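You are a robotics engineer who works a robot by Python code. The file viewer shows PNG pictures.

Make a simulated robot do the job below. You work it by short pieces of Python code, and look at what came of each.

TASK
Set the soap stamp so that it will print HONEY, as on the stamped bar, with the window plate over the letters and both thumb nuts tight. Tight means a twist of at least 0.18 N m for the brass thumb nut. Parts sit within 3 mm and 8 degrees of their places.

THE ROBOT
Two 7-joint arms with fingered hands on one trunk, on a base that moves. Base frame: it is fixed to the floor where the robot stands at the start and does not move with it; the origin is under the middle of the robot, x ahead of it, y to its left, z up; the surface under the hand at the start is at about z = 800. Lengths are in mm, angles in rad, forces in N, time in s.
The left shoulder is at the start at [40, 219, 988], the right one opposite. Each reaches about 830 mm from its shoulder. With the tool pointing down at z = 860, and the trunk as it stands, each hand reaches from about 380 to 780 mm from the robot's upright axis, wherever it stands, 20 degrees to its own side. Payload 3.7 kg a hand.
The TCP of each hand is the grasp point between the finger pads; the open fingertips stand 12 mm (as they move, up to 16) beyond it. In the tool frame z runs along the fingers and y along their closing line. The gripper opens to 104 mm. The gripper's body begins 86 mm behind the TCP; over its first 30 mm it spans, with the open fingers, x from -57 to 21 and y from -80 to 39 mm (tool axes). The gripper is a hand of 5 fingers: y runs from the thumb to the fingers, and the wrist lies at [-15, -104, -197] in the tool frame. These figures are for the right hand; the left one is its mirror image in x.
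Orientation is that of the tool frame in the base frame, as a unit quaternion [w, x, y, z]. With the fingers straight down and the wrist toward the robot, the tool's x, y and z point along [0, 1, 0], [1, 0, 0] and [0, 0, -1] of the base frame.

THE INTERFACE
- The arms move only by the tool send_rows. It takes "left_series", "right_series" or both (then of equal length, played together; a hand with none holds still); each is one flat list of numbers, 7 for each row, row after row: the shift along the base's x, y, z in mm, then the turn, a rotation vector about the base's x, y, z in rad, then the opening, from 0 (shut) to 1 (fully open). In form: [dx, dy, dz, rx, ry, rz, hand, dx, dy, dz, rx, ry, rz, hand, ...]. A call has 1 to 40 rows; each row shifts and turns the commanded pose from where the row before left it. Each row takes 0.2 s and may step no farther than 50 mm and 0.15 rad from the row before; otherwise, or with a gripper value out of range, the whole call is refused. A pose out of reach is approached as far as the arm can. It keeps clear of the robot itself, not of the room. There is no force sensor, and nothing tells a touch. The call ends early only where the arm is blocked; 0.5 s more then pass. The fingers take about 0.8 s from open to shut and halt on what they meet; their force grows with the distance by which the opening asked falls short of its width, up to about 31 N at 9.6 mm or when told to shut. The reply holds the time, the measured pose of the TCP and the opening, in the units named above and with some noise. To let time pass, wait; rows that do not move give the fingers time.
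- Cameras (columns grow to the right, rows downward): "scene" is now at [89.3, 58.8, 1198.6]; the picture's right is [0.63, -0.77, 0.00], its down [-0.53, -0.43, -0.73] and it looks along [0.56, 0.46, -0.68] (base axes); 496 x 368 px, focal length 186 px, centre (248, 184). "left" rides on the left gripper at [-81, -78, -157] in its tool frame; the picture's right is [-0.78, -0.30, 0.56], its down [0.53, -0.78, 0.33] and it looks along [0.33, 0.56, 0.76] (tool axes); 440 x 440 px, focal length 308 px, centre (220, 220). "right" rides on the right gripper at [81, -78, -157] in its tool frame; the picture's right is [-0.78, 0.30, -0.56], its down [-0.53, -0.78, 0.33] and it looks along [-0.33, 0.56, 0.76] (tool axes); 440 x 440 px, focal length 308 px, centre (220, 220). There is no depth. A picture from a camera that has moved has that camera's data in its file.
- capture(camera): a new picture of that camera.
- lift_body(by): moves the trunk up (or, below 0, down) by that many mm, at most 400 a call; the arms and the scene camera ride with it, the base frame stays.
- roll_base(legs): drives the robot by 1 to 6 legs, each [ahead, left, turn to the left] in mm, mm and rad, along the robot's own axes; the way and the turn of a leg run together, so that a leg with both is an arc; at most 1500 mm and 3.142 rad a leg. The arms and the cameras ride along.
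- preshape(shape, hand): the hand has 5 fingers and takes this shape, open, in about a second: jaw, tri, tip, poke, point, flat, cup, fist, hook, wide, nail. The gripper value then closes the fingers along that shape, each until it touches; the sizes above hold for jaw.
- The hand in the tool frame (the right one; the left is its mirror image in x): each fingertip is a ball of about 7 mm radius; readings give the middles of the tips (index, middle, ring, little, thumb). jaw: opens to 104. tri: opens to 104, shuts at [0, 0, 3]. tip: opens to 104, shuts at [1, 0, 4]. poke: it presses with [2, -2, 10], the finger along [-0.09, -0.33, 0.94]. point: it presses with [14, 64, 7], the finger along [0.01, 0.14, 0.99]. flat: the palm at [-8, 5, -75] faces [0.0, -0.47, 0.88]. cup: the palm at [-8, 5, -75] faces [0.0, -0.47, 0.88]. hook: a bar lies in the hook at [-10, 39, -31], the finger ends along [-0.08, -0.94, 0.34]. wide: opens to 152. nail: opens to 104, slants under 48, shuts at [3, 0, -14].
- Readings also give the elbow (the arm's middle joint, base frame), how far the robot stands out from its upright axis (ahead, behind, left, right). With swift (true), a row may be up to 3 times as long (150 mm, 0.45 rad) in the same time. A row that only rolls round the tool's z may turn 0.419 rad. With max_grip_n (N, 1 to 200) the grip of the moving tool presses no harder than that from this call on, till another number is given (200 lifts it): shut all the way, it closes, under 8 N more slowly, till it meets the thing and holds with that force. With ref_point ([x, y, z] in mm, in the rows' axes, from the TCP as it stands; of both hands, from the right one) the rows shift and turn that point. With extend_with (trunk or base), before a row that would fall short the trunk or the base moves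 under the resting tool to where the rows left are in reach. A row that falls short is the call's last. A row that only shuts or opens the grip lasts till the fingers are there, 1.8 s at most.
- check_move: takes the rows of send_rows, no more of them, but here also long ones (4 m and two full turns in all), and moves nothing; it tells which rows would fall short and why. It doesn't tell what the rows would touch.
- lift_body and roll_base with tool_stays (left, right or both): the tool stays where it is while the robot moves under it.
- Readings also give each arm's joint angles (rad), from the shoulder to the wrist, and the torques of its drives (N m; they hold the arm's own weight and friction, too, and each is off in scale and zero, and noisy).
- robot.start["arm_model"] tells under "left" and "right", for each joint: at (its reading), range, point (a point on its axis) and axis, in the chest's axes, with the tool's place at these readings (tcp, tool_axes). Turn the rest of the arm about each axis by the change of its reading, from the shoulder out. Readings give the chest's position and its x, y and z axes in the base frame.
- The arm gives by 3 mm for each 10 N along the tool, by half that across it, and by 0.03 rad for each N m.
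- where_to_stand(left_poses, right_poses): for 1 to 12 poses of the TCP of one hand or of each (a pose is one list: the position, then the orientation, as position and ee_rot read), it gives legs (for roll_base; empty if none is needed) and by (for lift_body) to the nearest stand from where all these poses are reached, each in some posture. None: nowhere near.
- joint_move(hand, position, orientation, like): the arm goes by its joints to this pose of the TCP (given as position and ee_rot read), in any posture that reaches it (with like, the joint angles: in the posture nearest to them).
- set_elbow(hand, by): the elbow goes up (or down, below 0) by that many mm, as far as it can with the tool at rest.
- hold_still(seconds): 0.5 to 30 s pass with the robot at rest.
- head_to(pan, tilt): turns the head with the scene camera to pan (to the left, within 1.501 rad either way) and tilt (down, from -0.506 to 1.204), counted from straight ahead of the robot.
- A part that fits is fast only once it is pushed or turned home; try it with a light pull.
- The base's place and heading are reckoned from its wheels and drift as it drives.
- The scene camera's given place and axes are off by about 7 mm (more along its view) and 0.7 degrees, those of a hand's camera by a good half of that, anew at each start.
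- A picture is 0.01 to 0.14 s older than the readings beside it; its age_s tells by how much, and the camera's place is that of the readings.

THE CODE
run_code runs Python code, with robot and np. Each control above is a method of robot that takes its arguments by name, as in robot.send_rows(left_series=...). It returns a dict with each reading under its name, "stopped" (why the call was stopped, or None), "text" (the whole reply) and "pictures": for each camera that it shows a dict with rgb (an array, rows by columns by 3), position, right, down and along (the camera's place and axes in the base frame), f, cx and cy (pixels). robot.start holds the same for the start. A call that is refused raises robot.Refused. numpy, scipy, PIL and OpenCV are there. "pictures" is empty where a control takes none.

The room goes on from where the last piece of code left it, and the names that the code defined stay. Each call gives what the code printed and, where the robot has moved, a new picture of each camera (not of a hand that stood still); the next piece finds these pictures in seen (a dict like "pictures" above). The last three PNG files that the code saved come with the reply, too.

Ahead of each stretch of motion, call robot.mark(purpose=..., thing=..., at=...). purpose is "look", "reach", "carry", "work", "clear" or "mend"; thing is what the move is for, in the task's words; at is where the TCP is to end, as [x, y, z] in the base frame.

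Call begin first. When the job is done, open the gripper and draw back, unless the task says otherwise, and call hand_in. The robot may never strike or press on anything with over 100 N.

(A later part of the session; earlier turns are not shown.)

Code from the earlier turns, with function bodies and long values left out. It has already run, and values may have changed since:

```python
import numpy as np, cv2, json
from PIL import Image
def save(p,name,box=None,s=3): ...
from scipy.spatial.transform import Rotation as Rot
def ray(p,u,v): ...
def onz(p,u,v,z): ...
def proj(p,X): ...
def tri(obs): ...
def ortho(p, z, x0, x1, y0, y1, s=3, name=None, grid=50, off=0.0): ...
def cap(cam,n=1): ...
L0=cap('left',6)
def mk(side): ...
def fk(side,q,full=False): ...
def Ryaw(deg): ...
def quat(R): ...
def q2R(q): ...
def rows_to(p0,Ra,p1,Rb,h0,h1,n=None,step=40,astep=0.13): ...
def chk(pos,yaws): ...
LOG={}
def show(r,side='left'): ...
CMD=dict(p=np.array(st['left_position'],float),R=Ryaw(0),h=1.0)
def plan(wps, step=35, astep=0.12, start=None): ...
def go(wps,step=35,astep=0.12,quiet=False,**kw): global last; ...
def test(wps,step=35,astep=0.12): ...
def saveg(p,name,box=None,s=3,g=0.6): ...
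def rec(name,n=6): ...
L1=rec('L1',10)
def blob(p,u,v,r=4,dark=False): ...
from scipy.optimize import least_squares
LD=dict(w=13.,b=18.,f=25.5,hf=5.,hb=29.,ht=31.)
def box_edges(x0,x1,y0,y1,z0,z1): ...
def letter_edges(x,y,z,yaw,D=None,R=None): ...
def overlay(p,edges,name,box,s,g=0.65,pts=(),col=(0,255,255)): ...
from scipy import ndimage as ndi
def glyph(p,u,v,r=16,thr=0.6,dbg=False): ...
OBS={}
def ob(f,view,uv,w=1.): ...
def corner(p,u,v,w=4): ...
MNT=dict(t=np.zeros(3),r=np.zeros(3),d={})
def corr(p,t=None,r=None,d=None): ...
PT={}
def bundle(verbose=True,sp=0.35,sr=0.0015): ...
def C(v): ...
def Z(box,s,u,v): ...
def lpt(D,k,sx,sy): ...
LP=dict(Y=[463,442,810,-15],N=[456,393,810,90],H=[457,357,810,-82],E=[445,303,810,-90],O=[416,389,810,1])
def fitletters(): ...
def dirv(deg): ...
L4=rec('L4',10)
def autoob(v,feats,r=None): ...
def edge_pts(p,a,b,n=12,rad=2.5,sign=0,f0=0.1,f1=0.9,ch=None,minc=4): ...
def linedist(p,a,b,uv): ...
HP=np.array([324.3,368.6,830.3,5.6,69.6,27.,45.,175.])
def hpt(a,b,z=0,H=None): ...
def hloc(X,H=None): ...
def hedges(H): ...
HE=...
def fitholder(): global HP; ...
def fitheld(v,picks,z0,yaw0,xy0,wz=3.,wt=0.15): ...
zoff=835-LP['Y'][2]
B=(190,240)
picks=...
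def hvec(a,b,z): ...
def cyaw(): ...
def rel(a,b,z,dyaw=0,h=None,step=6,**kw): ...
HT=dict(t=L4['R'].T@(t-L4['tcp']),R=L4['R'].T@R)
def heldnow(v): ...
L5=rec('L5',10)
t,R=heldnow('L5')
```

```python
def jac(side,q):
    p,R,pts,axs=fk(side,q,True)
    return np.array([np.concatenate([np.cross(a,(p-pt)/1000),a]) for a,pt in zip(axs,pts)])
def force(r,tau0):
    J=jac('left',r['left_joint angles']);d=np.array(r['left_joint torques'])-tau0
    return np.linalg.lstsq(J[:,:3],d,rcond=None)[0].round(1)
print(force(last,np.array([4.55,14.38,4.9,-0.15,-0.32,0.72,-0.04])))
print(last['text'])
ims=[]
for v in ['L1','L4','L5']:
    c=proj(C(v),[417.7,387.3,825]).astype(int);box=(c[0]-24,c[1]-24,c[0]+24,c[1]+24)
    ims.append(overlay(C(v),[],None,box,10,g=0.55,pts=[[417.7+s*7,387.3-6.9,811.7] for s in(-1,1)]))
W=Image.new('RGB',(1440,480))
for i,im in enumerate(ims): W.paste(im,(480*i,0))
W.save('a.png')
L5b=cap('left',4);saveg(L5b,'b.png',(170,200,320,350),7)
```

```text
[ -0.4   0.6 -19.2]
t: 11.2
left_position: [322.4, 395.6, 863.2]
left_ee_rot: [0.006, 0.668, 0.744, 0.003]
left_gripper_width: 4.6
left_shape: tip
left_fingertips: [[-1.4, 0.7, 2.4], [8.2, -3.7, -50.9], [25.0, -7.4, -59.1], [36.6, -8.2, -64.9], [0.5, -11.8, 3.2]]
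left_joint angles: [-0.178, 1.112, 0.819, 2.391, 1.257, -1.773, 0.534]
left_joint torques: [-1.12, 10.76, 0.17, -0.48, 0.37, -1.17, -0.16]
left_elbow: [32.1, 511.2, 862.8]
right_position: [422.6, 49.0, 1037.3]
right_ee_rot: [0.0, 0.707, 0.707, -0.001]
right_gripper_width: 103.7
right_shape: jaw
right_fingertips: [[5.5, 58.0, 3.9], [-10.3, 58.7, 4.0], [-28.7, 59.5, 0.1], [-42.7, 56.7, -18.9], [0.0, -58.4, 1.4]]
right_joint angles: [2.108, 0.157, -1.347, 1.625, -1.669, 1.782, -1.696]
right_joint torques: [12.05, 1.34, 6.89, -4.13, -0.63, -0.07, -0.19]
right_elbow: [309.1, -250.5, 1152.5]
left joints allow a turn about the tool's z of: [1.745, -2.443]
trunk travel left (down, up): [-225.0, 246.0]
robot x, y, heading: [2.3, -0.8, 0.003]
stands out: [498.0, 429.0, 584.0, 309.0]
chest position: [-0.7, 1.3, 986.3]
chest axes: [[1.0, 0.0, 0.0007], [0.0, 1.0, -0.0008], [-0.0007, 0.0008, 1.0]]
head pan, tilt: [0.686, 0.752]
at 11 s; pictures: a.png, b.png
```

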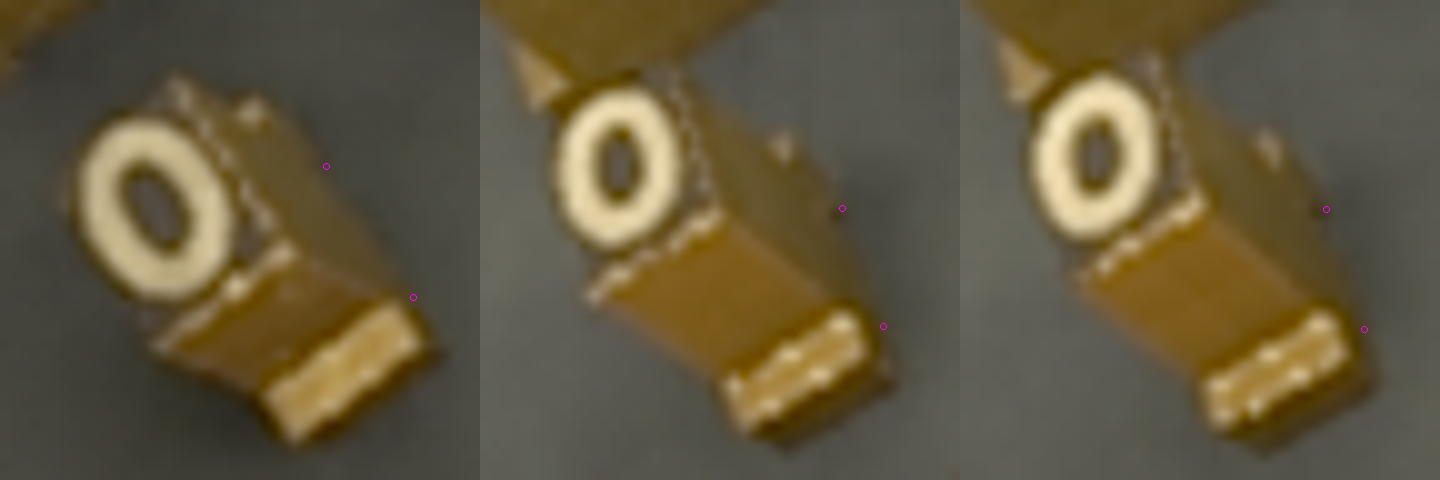

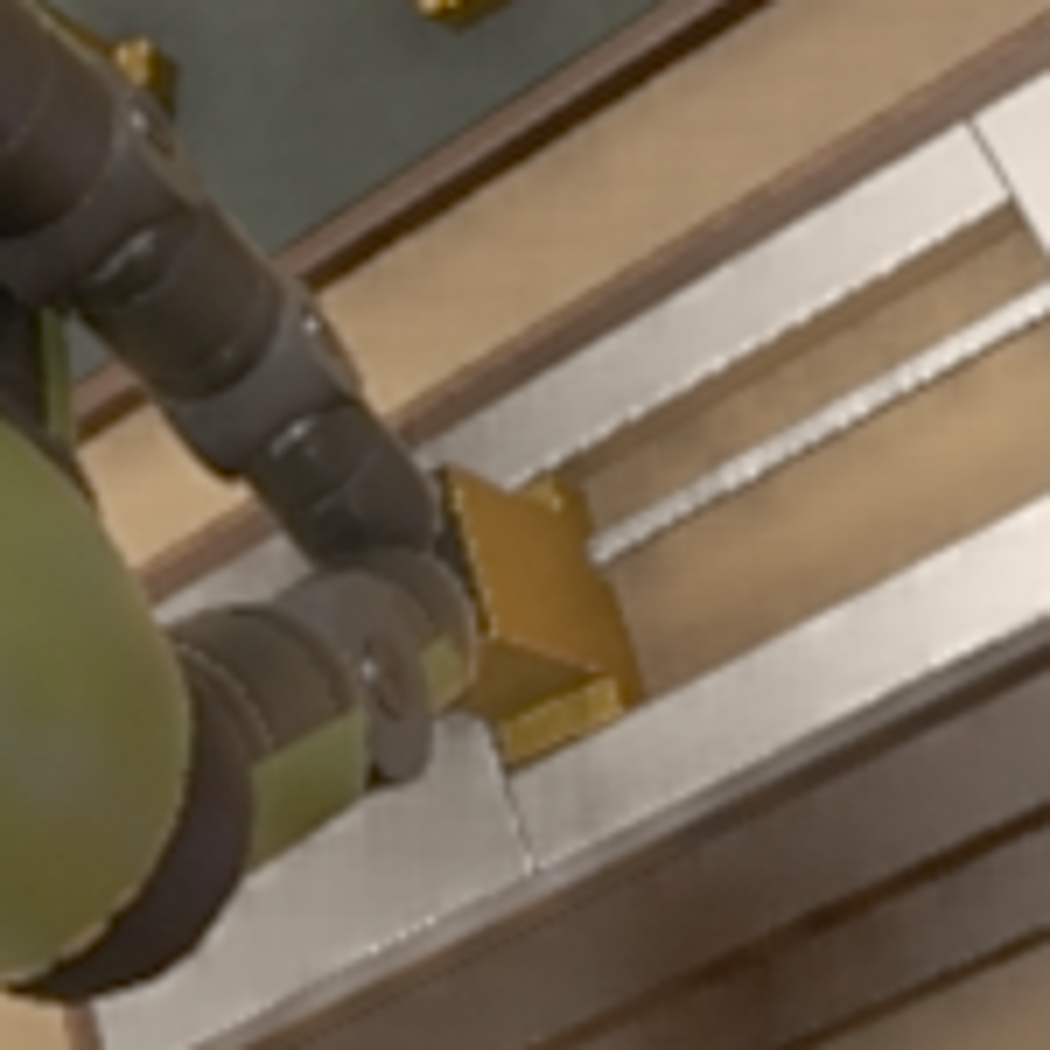

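```python
del HE['L5']
for f in OBS: OBS[f].pop('L5',None)
bundle(False);fitholder()
robot.mark(purpose='clear',thing='letter Y',at=(CMD['p']+[0,0,28]).tolist())
r=go([(CMD['p']+[0,0,14],None,0,14),(CMD['p']+[0,0,30],None,0.2,16)])
L6=rec('L6',6)
eE=np.array(LP['E'][:2]+[0])
robot.mark(purpose='reach',thing='letter E',at=(eE+[0,0,866]).tolist())
r=go([([400,335,892],-55,0.36),(eE+[0,0,866],-91,0.36)],astep=0.14)
L7=rec('L7',10)
overlay(C('L6'),letter_edges(*hpt(0,28.3,-5.6),HP[3])+list(hedges(HP).values()),'a.png',(200,250,290,340),12)
E=sum([letter_edges(*LP[k]) for k in 'ENHO'],[])
overlay(C('L7'),E,'b.png',(0,0,440,440),2.5)
```

```text
mount [-0.99 -1.4  -2.11] [1.31 1.01 1.78] [ 0.19  0.28 -0.15] [0.18 0.14 0.17]
rms 0.23 [('matFR', 'L0', [0.8, 0.3]), ('matFR', 'L1', [1.1, 0.4]), ('matFR', 'L2', [-1.1, -0.1]), ('matNL', 'L0', [-0.1, 0.7])]
HP [324.18 368.74 830.38   5.54  70.88  27.23  45.6  179.18] 0.18
L4 {'cN': -0.02, 'cF': 0.26, 'cR': 0.02, 'cL': 0.19, 'oN': -0.11, 'oF': 0.07, 'oR': -0.24, 'oL': -0.24}
L1 {'cN': -0.02, 'cF': -0.24, 'cR': 0.15, 'cL': -0.05, 'oF': -0.13, 'oL': -0.28}
L0 {'cN': 0.23, 'cF': 0.13, 'cL': 0.2, 'oN': 0.1, 'oF': 0.05, 'oL': -0.1}
t 12.2 stopped None pos [323.8, 395.7, 886.4] yaw 6.0 zax [ 0.002 -0.004 -1.   ] w 19.5
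 tips [[0.2, 15.9, 3.2], [8.2, -2.9, -47.7], [24.1, -7.5, -56.7], [37.5, -7.6, -61.9], [0.8, -18.3, 3.2]] 
 q [-0.124, 1.194, 0.822, 2.361, 1.337, -1.803, 0.572] elbow [42.9, 518.9, 883.8] 
 tau [4.22, 13.31, 5.22, -0.15, -0.43, 0.66, 0.03] chest [-0.6, 2.7, 988.1] base [2.3, -0.8, 0.003]
t 15.3 stopped None pos [446.9, 298.3, 866.0] yaw -90.9 zax [-0.006 -0.002 -1.   ] w 37.8
 tips [[0.5, 24.3, 4.2], [8.2, -2.9, -47.7], [24.1, -7.5, -56.7], [37.5, -7.6, -61.9], [-0.1, -25.8, 3.6]] 
 q [-0.803, 2.149, 0.7, 1.536, 2.618, -1.253, -1.414] elbow [181.6, 476.9, 1105.2] 
 tau [12.46, 7.46, 7.82, -1.58, 0.68, 0.15, -0.03] chest [1.2, 1.3, 988.3] base [2.3, -0.8, 0.003]
at 15 s; pictures: scene, left, a.png, b.png
```

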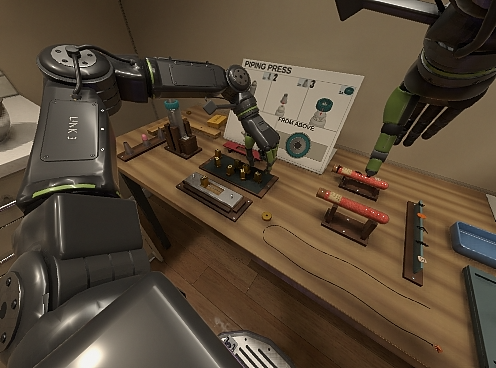

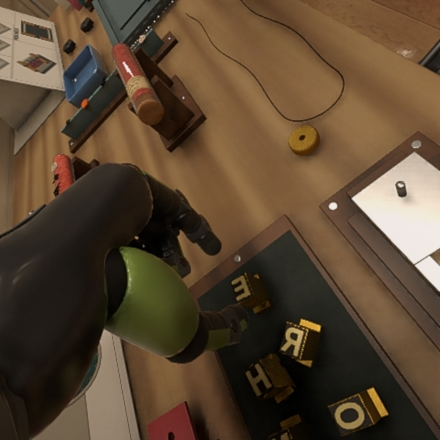

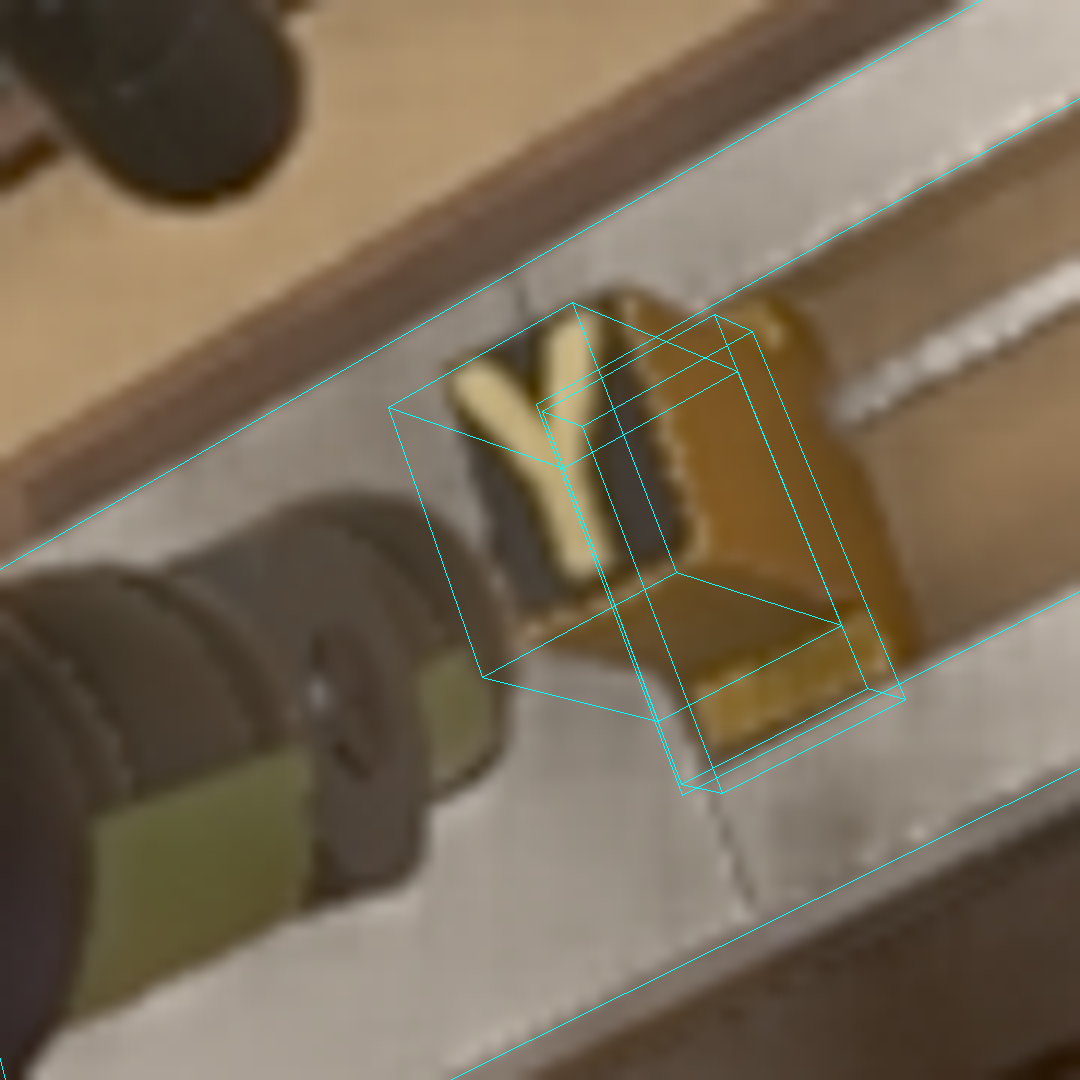

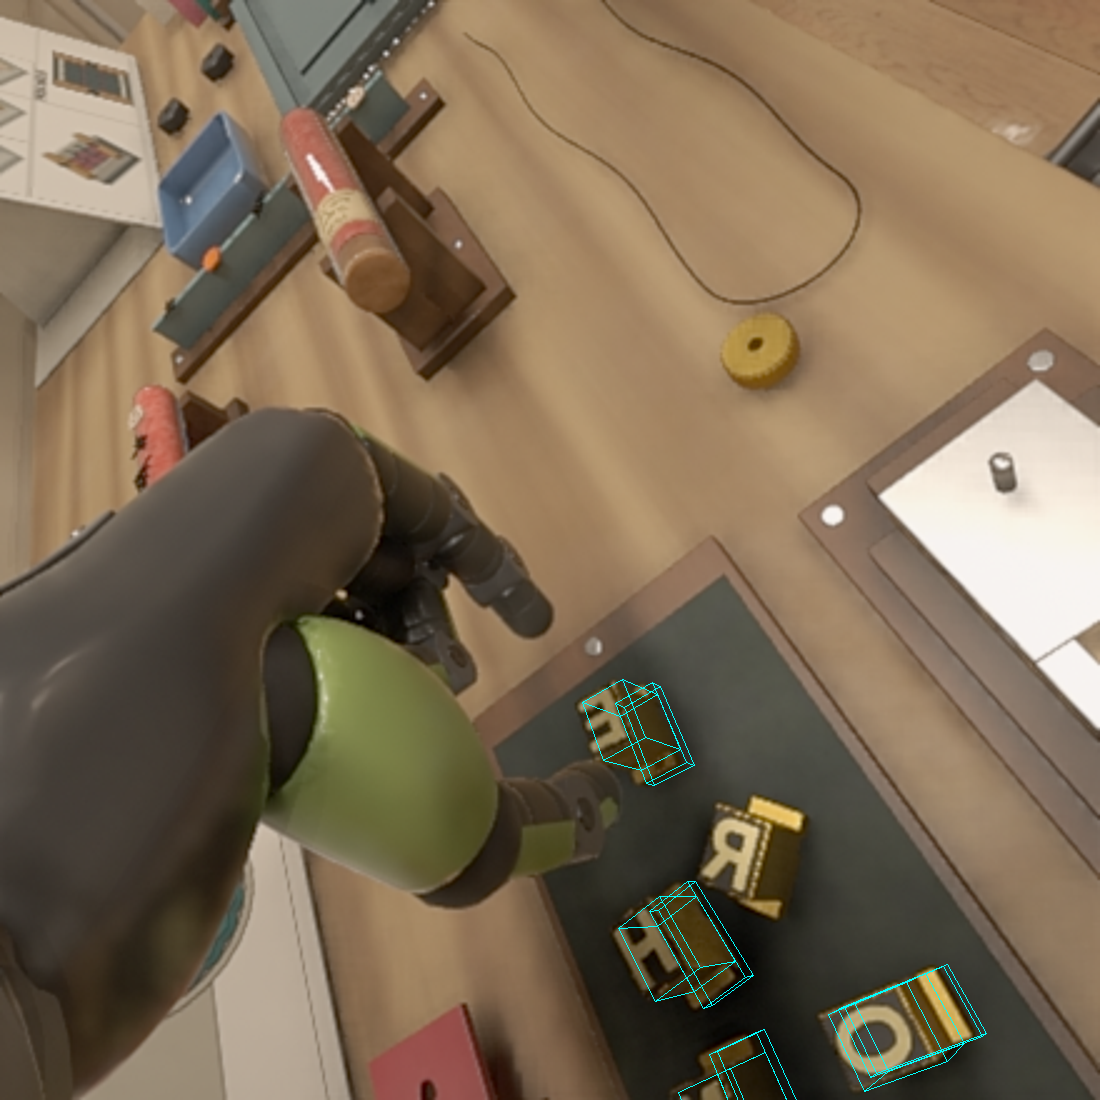

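```python
autoob('L6',['gN','gH','gO','gE','phR','msR','hsNL'])
autoob('L7',['gH','gO','gE','gR','msR'])
ob('hsFR','L7',blob(L7,333,206,7));ob('hsFR','L4',blob(L4,395,170.5,7))
c=proj(corr(L6),tri([(C('L4'),*OBS['hsFR']['L4'][:2]),(corr(L7),*OBS['hsFR']['L7'][:2])])[0]);ob('hsFR','L6',blob(L6,*c,7))
ob('sFR','L7',(1037/2.5,661/2.5),.5)
bundle(True,sp=0.45);fitletters()
HE['L7']=dict(oF=(.65,.95),oR=(.1,.9),oN=(.9,.98));HE['L6']=dict(cN=(.1,.9),cF=(.35,.9),cR=(.1,.55),oN=(.05,.95),oF=(.5,.95),oR=(.1,.9));fitholder()
overlay(C('L6'),letter_edges(*hpt(0,28.3,-5.6),HP[3])+list(hedges(HP).values()),'a.png',(200,250,290,340),12)
E=sum([letter_edges(*LP[k]) for k in 'ENHO'],[])
overlay(C('L7'),E,'b.png',(200,250,400,440),5.5)
saveg(L7,'c.png',(270,110,420,220),7,.7)
```

```text
gN L6 [219.3 156.2] [ 1.2 -0.3]
gH L6 [251.  135.3] [ 1.2 -0.3]
gO L6 [233.1 186.2] [ 1.2 -0.4]
gE L6 [311.  107.9] [ 1.3 -0.7]
phR L6 [232.6  93.9] [ 0.9 -0.4]
msR L6 [359.5 100.6] [ 1.1 -1.1]
hsNL L6 [212.6 376.2] [ 1.8 -0.4]
gH L7 [258.3 379.2] [-3.2  0.1]
gO L7 [349.8 415.9] [-4.   0.7]
gE L7 [241.6 287.7] [-2.8  0.6]
gR L7 [293.7 339.9] [-3.2  0.3]
msR L7 [237.9 258.6] [-3.4  0.5]
mount [-1.25 -0.61 -2.28] [0.6  0.59 1.25] [ 0.14  0.38 -0.43] [0.15 0.13 0.17]
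rms 0.24 [('matFR', 'L0', [0.8, 0.3]), ('matFR', 'L1', [1.2, 0.4]), ('matFR', 'L2', [-1.2, -0.2]), ('matNL', 'L0', [-0.1, 0.8]), ('tool', 'L2', [-1.0, 1.1])]
gY [465.2 440.2 841.2]
gN [458.9 391.2 840.9]
gH [459.2 355.  841.1]
gO [418.3 386.5 840.9]
gE [447.9 299.7 841. ]
gR [429.1 344.  840.8]
gS [422.8 449.4 837.2]
phR [550.8 362.9 819.9]
hsFL [348.2 474.2 807. ]
msL [430.7 494.3 811.3]
pdisc [636.2 274.8 860.9]
pg [613.5 364.8 837.1]
matFR [506.2 275.2 808.5]
matNL [383.5 482.9 809.3]
msR [455.5 261.9 808. ]
hsNL [280.5 467.3 806.8]
cFR [341.7 333.7 831. ]
cNR [315.3 331.3 829.9]
cNL [308.1 400.3 831.4]
sFR [351.  334.5 830.3]
cFL [335.3 404.2 827.2]
hsFR [368.9 267.3 808.4]
L0 [-0.06  0.22  0.06] [ 0.04  0.01 -0.01]
L1 [-0.49 -0.61 -0.35] [-0.01  0.02 -0.01]
L2 [ 0.69  0.29 -0.1 ] [-0.02 -0.03  0.05]
L3 [-0.35  0.03  0.26] [-0.01 -0.   -0.03]
L4 [ 0.54 -0.6   0.08] [-0.09 -0.05  0.05]
L6 [0.03 0.46 0.35] [ 0.04  0.01 -0.01]
L7 [-0.24  0.08 -0.31] [ 0.03  0.01 -0.03]
{'w': np.float64(13.83), 'b': np.float64(17.65), 'f': np.float64(26.07), 'hf': np.float64(5.66), 'hb': np.float64(27.99), 'ht': 31.0} {'Y': [464.2, 440.6, 811.4, -19.6], 'N': [458.9, 391.3, 811.4, 92.8], 'H': [459.1, 355.1, 811.4, -79.1], 'E': [448.4, 299.7, 811.4, -90.8], 'O': [418.4, 386.3, 811.4, 0.6]} 0.3339803482277648
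HP [328.4  334.69 830.33   5.95 136.29  27.21  45.54 244.82] 0.28
L4 {'cN': 0.15, 'cF': 0.39, 'cR': 9.0, 'cL': 0.11, 'oN': 0.17, 'oF': 0.13, 'oR': 9.0, 'oL': 0.02}
L1 {'cN': 0.23, 'cF': -0.01, 'cR': 9.0, 'cL': -0.19, 'oF': 0.02, 'oL': -0.01}
L0 {'cN': 0.27, 'cF': 0.21, 'cL': 0.03, 'oN': -0.06, 'oF': -0.02, 'oL': -0.02}
L7 {'oF': -0.2, 'oR': 9.0, 'oN': -0.11}
L6 {'cN': -0.46, 'cF': -0.2, 'cR': 9.0, 'oN': -0.58, 'oF': -0.36, 'oR': 9.0}
at 15 s; pictures: a.png, b.png, c.png
```

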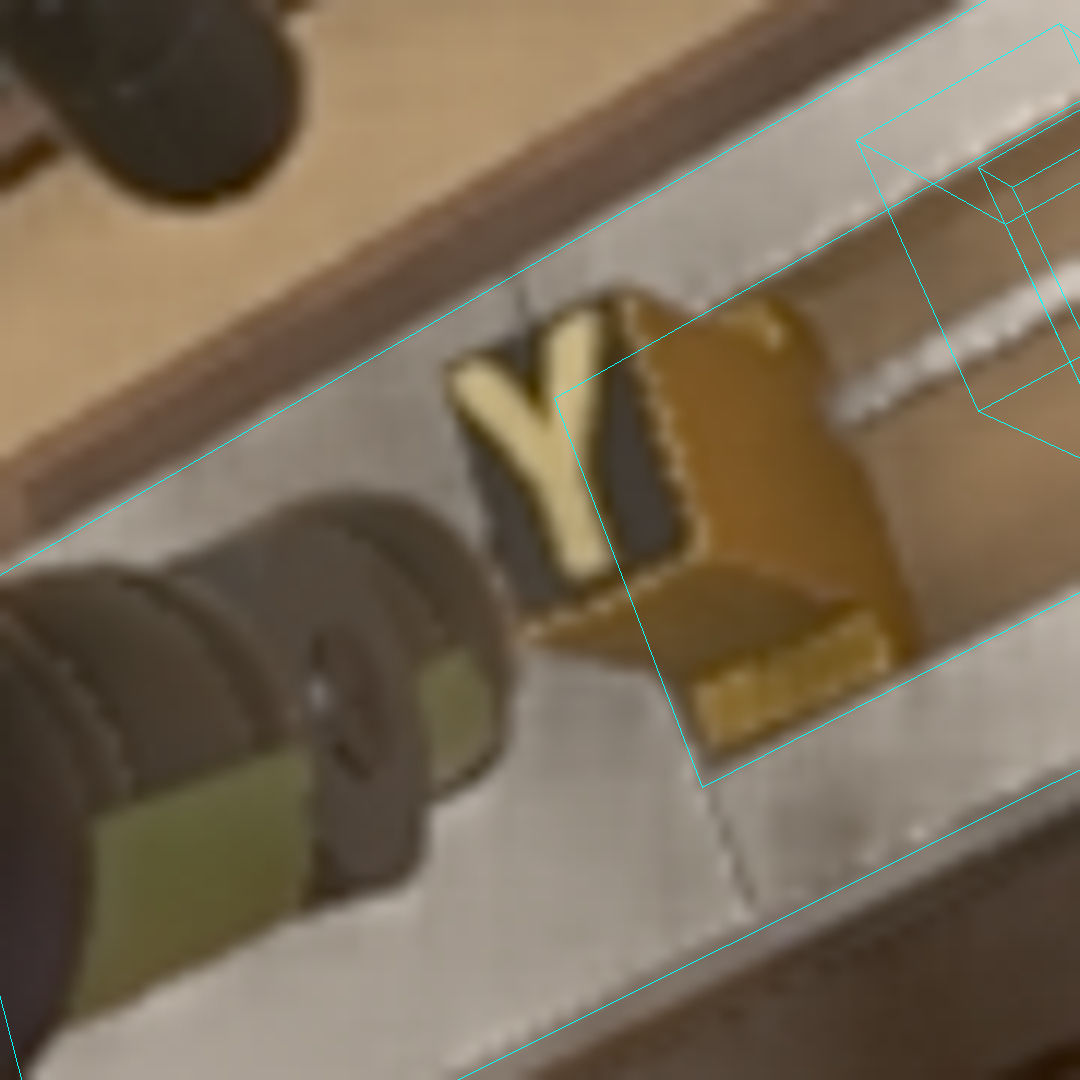

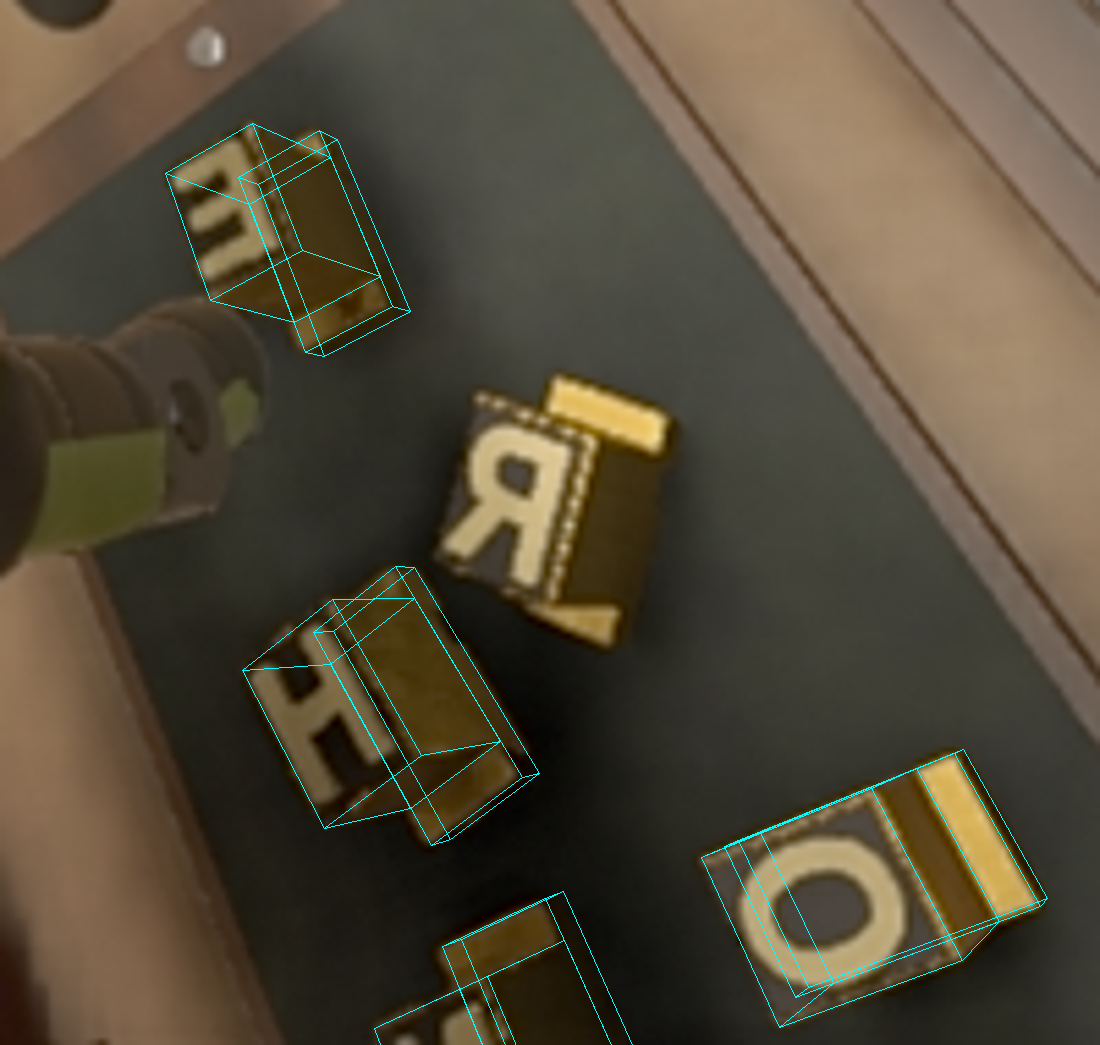

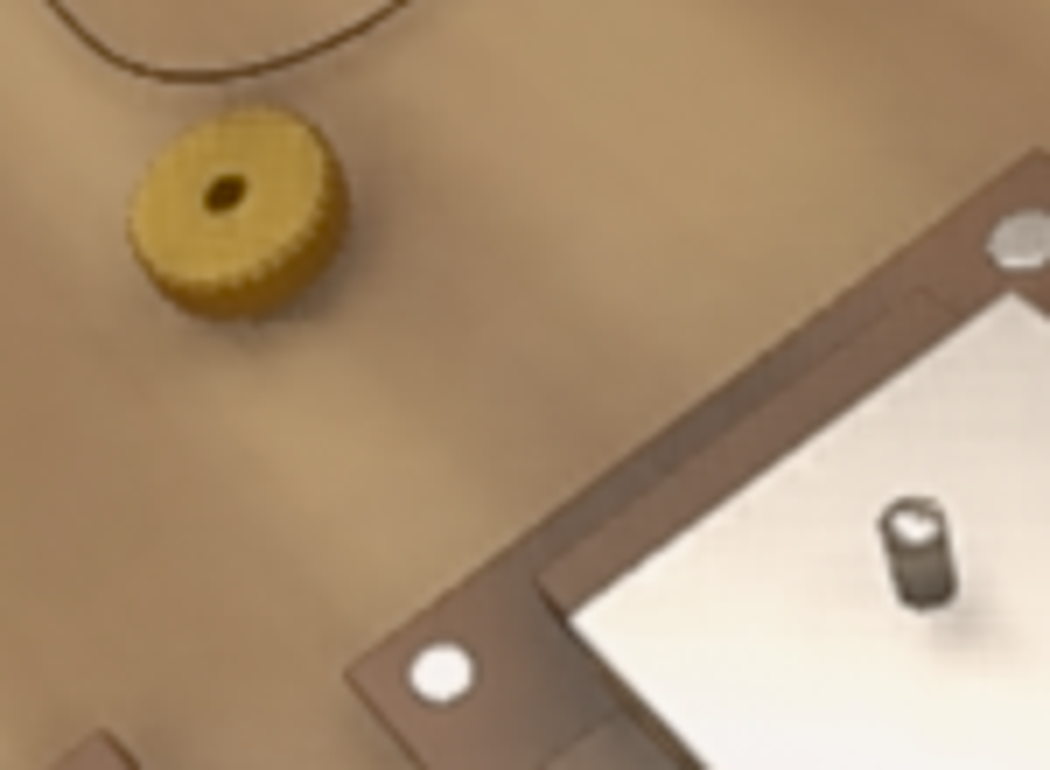

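```python
HP=np.array([325.1,367.3,830.3,5.7,70.9,27.2,45.6,179.2]);fitholder()
off=np.array(last['left_position'])-CMD['p'];print('offset',off)
def grasp(n,z=831.5,f=9):
    global gz
    x,y,zb,yaw=LP[n];off=np.array(last['left_position'])-CMD['p'];off[2]=0
    g=np.array([x,y,z])+dirv(yaw)*1.2-off*0.8
    robot.mark(purpose='reach',thing='letter '+n,at=g.tolist())
    r=go([(g+[0,0,17],yaw,0.34,20),(g,yaw,0.31,9)])
    r=go([(None,None,0.0)],max_grip_n=f);gz=r['left_position'][2]-zb
    return g
g=grasp('E')
L8=rec('L8',4)
robot.mark(purpose='carry',thing='letter E',at=hpt(0,13,35).tolist())
r=go([(g+[0,0,4],None,0,4)])
L9=rec('L9',4)
overlay(C('L8'),letter_edges(*LP['E']),'a.png',(180,230,280,330),9)
saveg(L9,'b.png',(180,230,280,330),9)
```

```text
HP [325.01 367.27 830.34   5.95  70.86  27.22  45.55 179.12] 0.25
L4 {'cN': 0.17, 'cF': 0.44, 'cR': 0.01, 'cL': 0.22, 'oN': 0.17, 'oF': 0.2, 'oR': -0.12, 'oL': -0.02}
L1 {'cN': 0.18, 'cF': 0.01, 'cR': 0.02, 'cL': -0.09, 'oF': 0.07, 'oL': -0.14}
L0 {'cN': 0.24, 'cF': 0.25, 'cL': 0.05, 'oN': -0.03, 'oF': 0.07, 'oL': -0.13}
L7 {'oF': -0.14, 'oR': 0.14, 'oN': -0.1}
L6 {'cN': -0.46, 'cF': -0.12, 'cR': 0.14, 'oN': -0.64, 'oF': -0.43, 'oR': -0.05}
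offset [-0.21481154 -2.41802893  0.        ]
t 16.3 stopped None pos [449.5, 298.9, 831.9] yaw -91.0 zax [-0.004 -0.004 -1.   ] w 30.8
 tips [[0.4, 22.6, 4.3], [8.2, -2.9, -47.7], [25.5, -6.4, -54.8], [35.5, -7.9, -62.2], [-0.5, -24.4, 2.6]] 
 q [-0.873, 2.138, 0.695, 1.55, 2.602, -1.187, -1.456] elbow [185.5, 481.8, 1094.7] 
 tau [12.57, 6.94, 7.26, -1.45, 0.66, 0.15, 0.03] chest [1.0, 1.5, 988.3] base [2.3, -0.8, 0.003]
t 17.8 stopped None pos [449.3, 298.9, 831.9] yaw -91.0 zax [-0.004 -0.004 -1.   ] w 15.5
 tips [[-1.4, 13.7, 3.9], [8.0, -2.8, -51.9], [25.0, -7.4, -59.9], [36.4, -8.4, -65.3], [-0.3, -13.9, 2.9]] 
 q [-0.873, 2.138, 0.695, 1.55, 2.602, -1.187, -1.456] elbow [185.5, 481.8, 1094.7] 
 tau [12.67, 7.38, 7.58, -1.66, 0.77, 0.1, 0.0] chest [0.9, 1.5, 988.3] base [2.3, -0.8, 0.003]
t 18.5 stopped None pos [448.6, 297.6, 836.6] yaw -91.0 zax [-0.004 -0.004 -1.   ] w 15.1
 tips [[-1.4, 13.7, 3.9], [7.6, -2.9, -58.3], [24.9, -5.6, -65.5], [36.2, -6.9, -69.5], [-0.3, -13.9, 2.9]] 
 q [-0.864, 2.136, 0.695, 1.552, 2.602, -1.194, -1.449] elbow [188.6, 478.3, 1094.3] 
 tau [12.59, 7.58, 7.9, -1.92, 0.78, 0.07, -0.01] chest [0.9, 1.5, 988.3] base [2.3, -0.8, 0.003]
at 19 s; pictures: scene, left, a.png, b.png
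```

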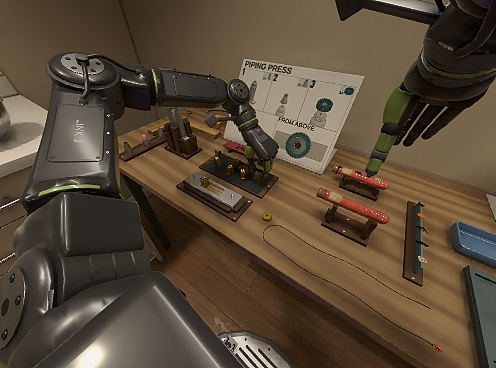

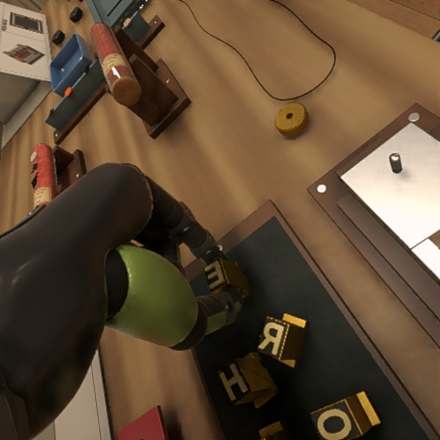

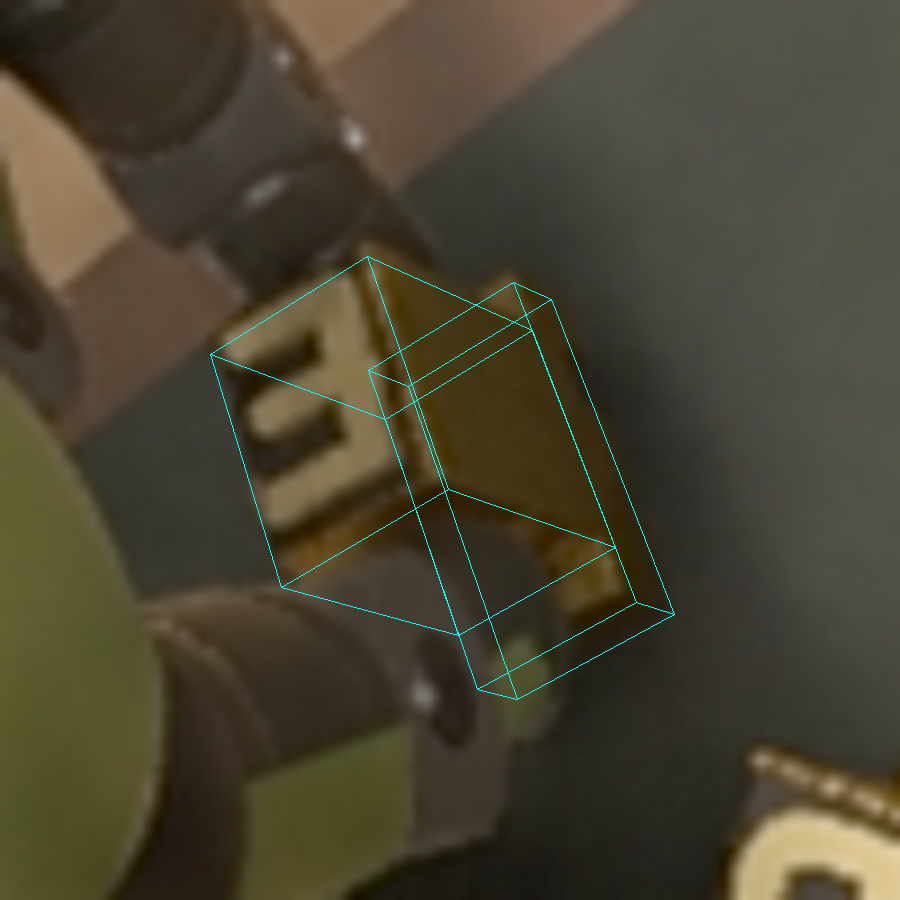

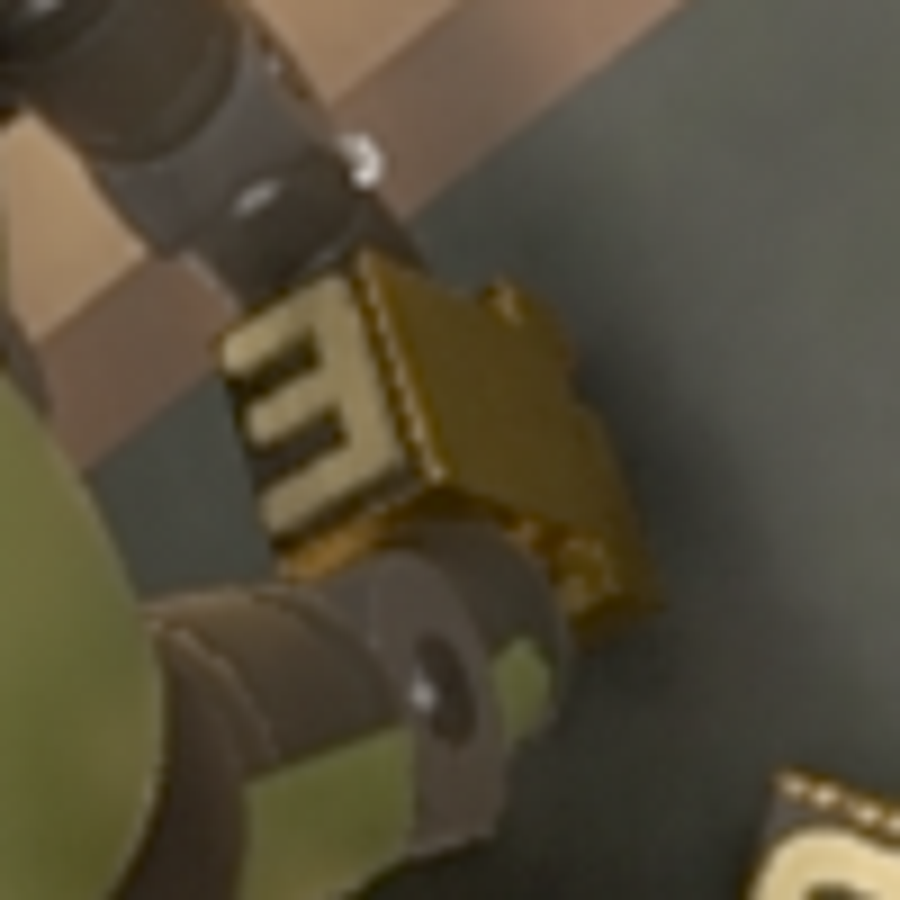

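```python
r=go([(g+[0,0,12],None,0,8)],quiet=True);print(r['left_gripper_width'])
assert r['left_gripper_width']>13
tgt=hpt(0,9.5,7+gz)
r=go([(g+[0,0,42],-88,0,30),(hpt(12,0,52),-8,0,35),(hpt(1,8,40),HP[3],0,12),(tgt,HP[3],0,8)],astep=0.13)
L10=rec('L10',10)
saveg(L10,'a.png',None,2.5,0.7)
saveg(L10,'b.png',(190,240,280,330),12,0.6)
```

```text
15.1
t 22.7 stopped None pos [325.1, 374.8, 859.7] yaw 5.9 zax [-0.002  0.004 -1.   ] w 15.0
 tips [[-0.7, 12.5, 4.1], [8.0, -2.5, -58.0], [24.8, -4.9, -64.7], [36.2, -6.0, -70.6], [-0.3, -13.9, 2.9]] 
 q [-0.087, 1.136, 0.698, 2.438, 1.244, -1.796, 0.623] elbow [44.1, 512.8, 864.8] 
 tau [4.4, 14.11, 5.06, 0.5, -0.51, 0.75, 0.01] chest [-0.4, 1.9, 987.5] base [2.3, -0.8, 0.003]
at 23 s; pictures: scene, left, a.png, b.png
```

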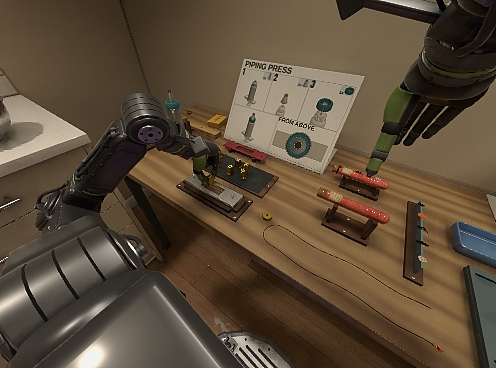

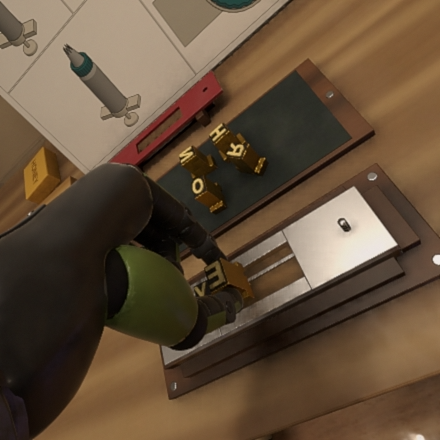

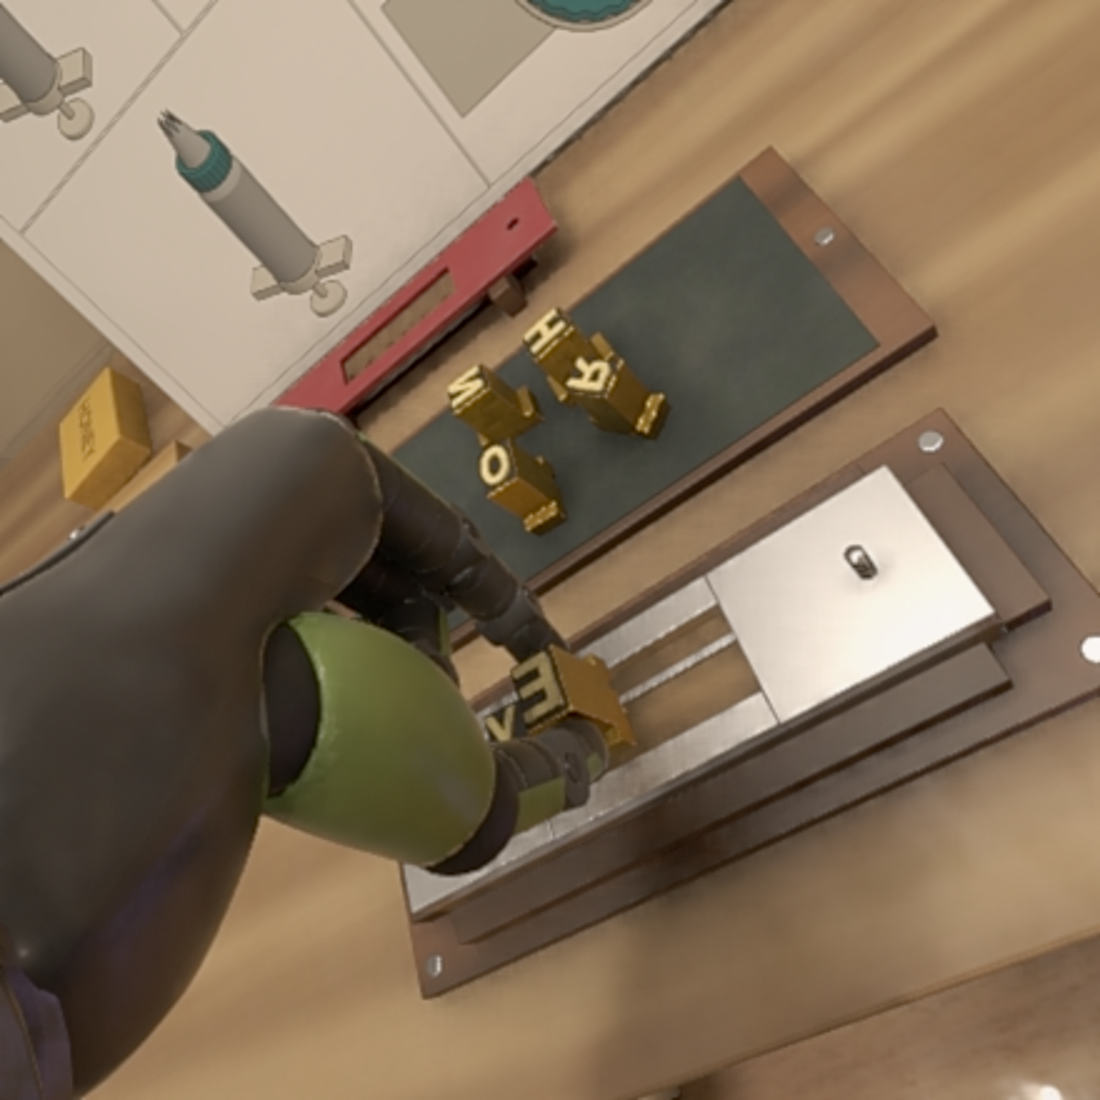

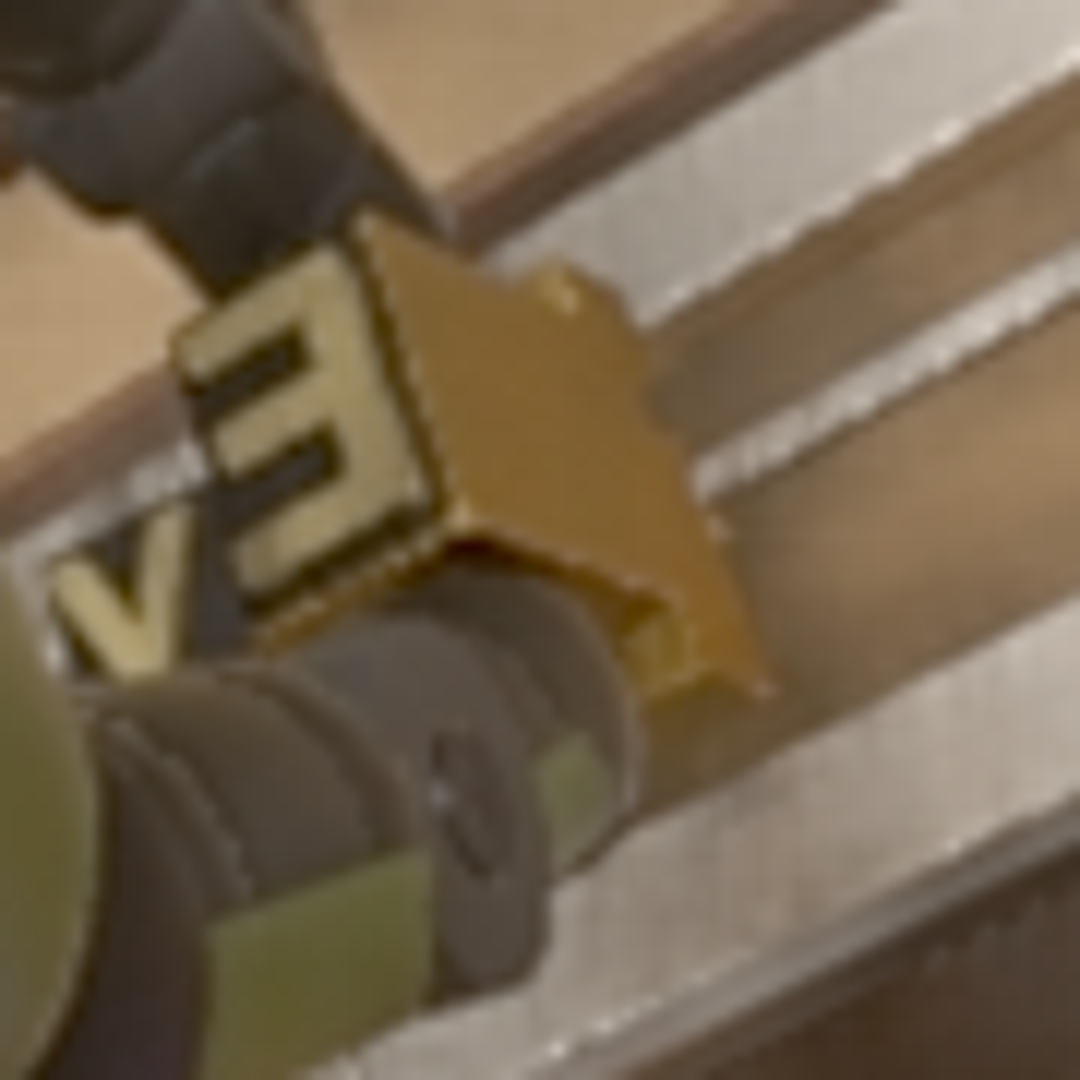

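```python
def localH(v,spec=None,H0=None,verbose=True):
    p=C(v);H=(HP if H0 is None else H0).copy()
    spec=spec or dict(cN=(.55,.95),cF=(.65,.95),cR=(.1,.55),oN=(.05,.95),oF=(.6,.95),oR=(.1,.9),oL=(.03,.25))
    for rad in (4,2,1.5):
        Ed=hedges(H);data=[(k,uv) for k,(f0,f1) in spec.items() for uv in edge_pts(p,*Ed[k],n=10,rad=rad,f0=f0,f1=f1)]
        def res(x):
            H2=H.copy();H2[:4]=x;Ed=hedges(H2)
            return np.array([linedist(p,*Ed[k],uv)/.3 for k,uv in data]+[(x[2]-HP[2])/.15])
        s=least_squares(res,H[:4],loss='cauchy',f_scale=1.5);H[:4]=s.x
    e=res(H[:4])[:-1]*.3
    if verbose: print(v,'local holder',H[:4].round(2),{k:round(float(np.median([x for x,dd in zip(e,data) if dd[0]==k] or [9])),2) for k in spec})
    return H
def measure(v,pix,zoff,B=(190,240),s=12,spec=None):
    global HL,HT
    p=LOG[v];HL=localH(v,spec)
    picks=[(k,sx,sy,Z(B,s,u,w)) for k,sx,sy,u,w in pix]
    t,R=fitheld(v,picks,p['tcp'][2]-zoff,5,p['tcp'][:2])
    yaw=np.degrees(np.arctan2(R[1,0],R[0,0]))
    print('LOCAL bottom',hloc(t,HL).round(2),'top',hloc(t+R@[0,0,LD['hb']],HL).round(2),'dyaw',round(yaw-HL[3],2),'tool',(p['R'].T@(t-p['tcp'])).round(2))
    HT=dict(t=p['R'].T@(t-p['tcp']),R=p['R'].T@R)
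    overlay(C(v),letter_edges(*t,0,R=R)+list(hedges(HL).values()),'a.png',(B[0],B[1],B[0]+90,B[1]+90),12)
    return t,R
# Y in L6
H6=localH('L6',dict(cN=(.1,.9),cF=(.35,.9),cR=(.1,.55),cL=(.02,.2),oN=(.05,.95),oF=(.5,.95),oR=(.1,.9)))
picks=[(k,sx,sy,Z((200,250),12,u,v)) for k,sx,sy,u,v in [('t',1,-1,628,285),('t',-1,-1,712,553),('t',-1,1,518,642),('o',1,-1,768,298),('i',-1,-1,868,605),('o',-1,-1,895,665),('o',-1,1,712,752),('i',-1,1,688,690),('b',1,-1,812,325)]]
t,R=fitheld('L6',picks,824.6,6,[322,395],wz=.3,wt=1);print('Y',hloc(t,H6),hloc(t+R@[0,0,28],H6))
t,R=measure('L10',[('t',1,-1,368,208),('t',-1,-1,468,525),('t',-1,1,250,640),('o',1,-1,562,258),('i',-1,-1,672,603),('o',-1,-1,703,672),('b',-1,-1,778,697),('b',1,-1,615,292)],gz)
```

```text
L6 local holder [325.48 367.26 829.94   5.87] {'cN': 0.02, 'cF': 0.26, 'cR': 0.01, 'cL': 0.07, 'oN': -0.11, 'oF': -0.12, 'oR': 0.02}
bottom [324.88 396.72 816.92] in holder [  2.93  29.3  -13.42] yaw/tilts [ 1.9 -0.6  0.8] res [-0.1 -0.1 -0.  -0.   0.1 -0.2  0.   0.1  0.4  0.3 -0.   0.6 -0.2 -0.1
  0.2 -0.1 -0.5 -0.7]
Y [  2.41854307  29.35902072 -13.01968144] [ 2.83315822 29.62345164 14.97599985]
L10 local holder [325.61 367.55 830.26   5.77] {'cN': -0.02, 'cF': 0.17, 'cR': 0.13, 'oN': -0.04, 'oF': -0.13, 'oR': -0.1, 'oL': -0.0}
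bottom [324.71 373.55 839.03] in holder [0.36 6.28 8.69] yaw/tilts [5.6 1.  1.8] res [ 0.   0.2 -0.  -0.8 -0.4  0.1  0.  -0.   1.3  0.2  0.9  0.5 -1.2  0.
 -0.3 -0.7]
LOCAL bottom [-0.29  6.05  8.78] top [ 0.57  5.56 36.75] dyaw -0.13 tool [-1.29 -0.49 20.66]
at 23 s; pictures: a.png
```

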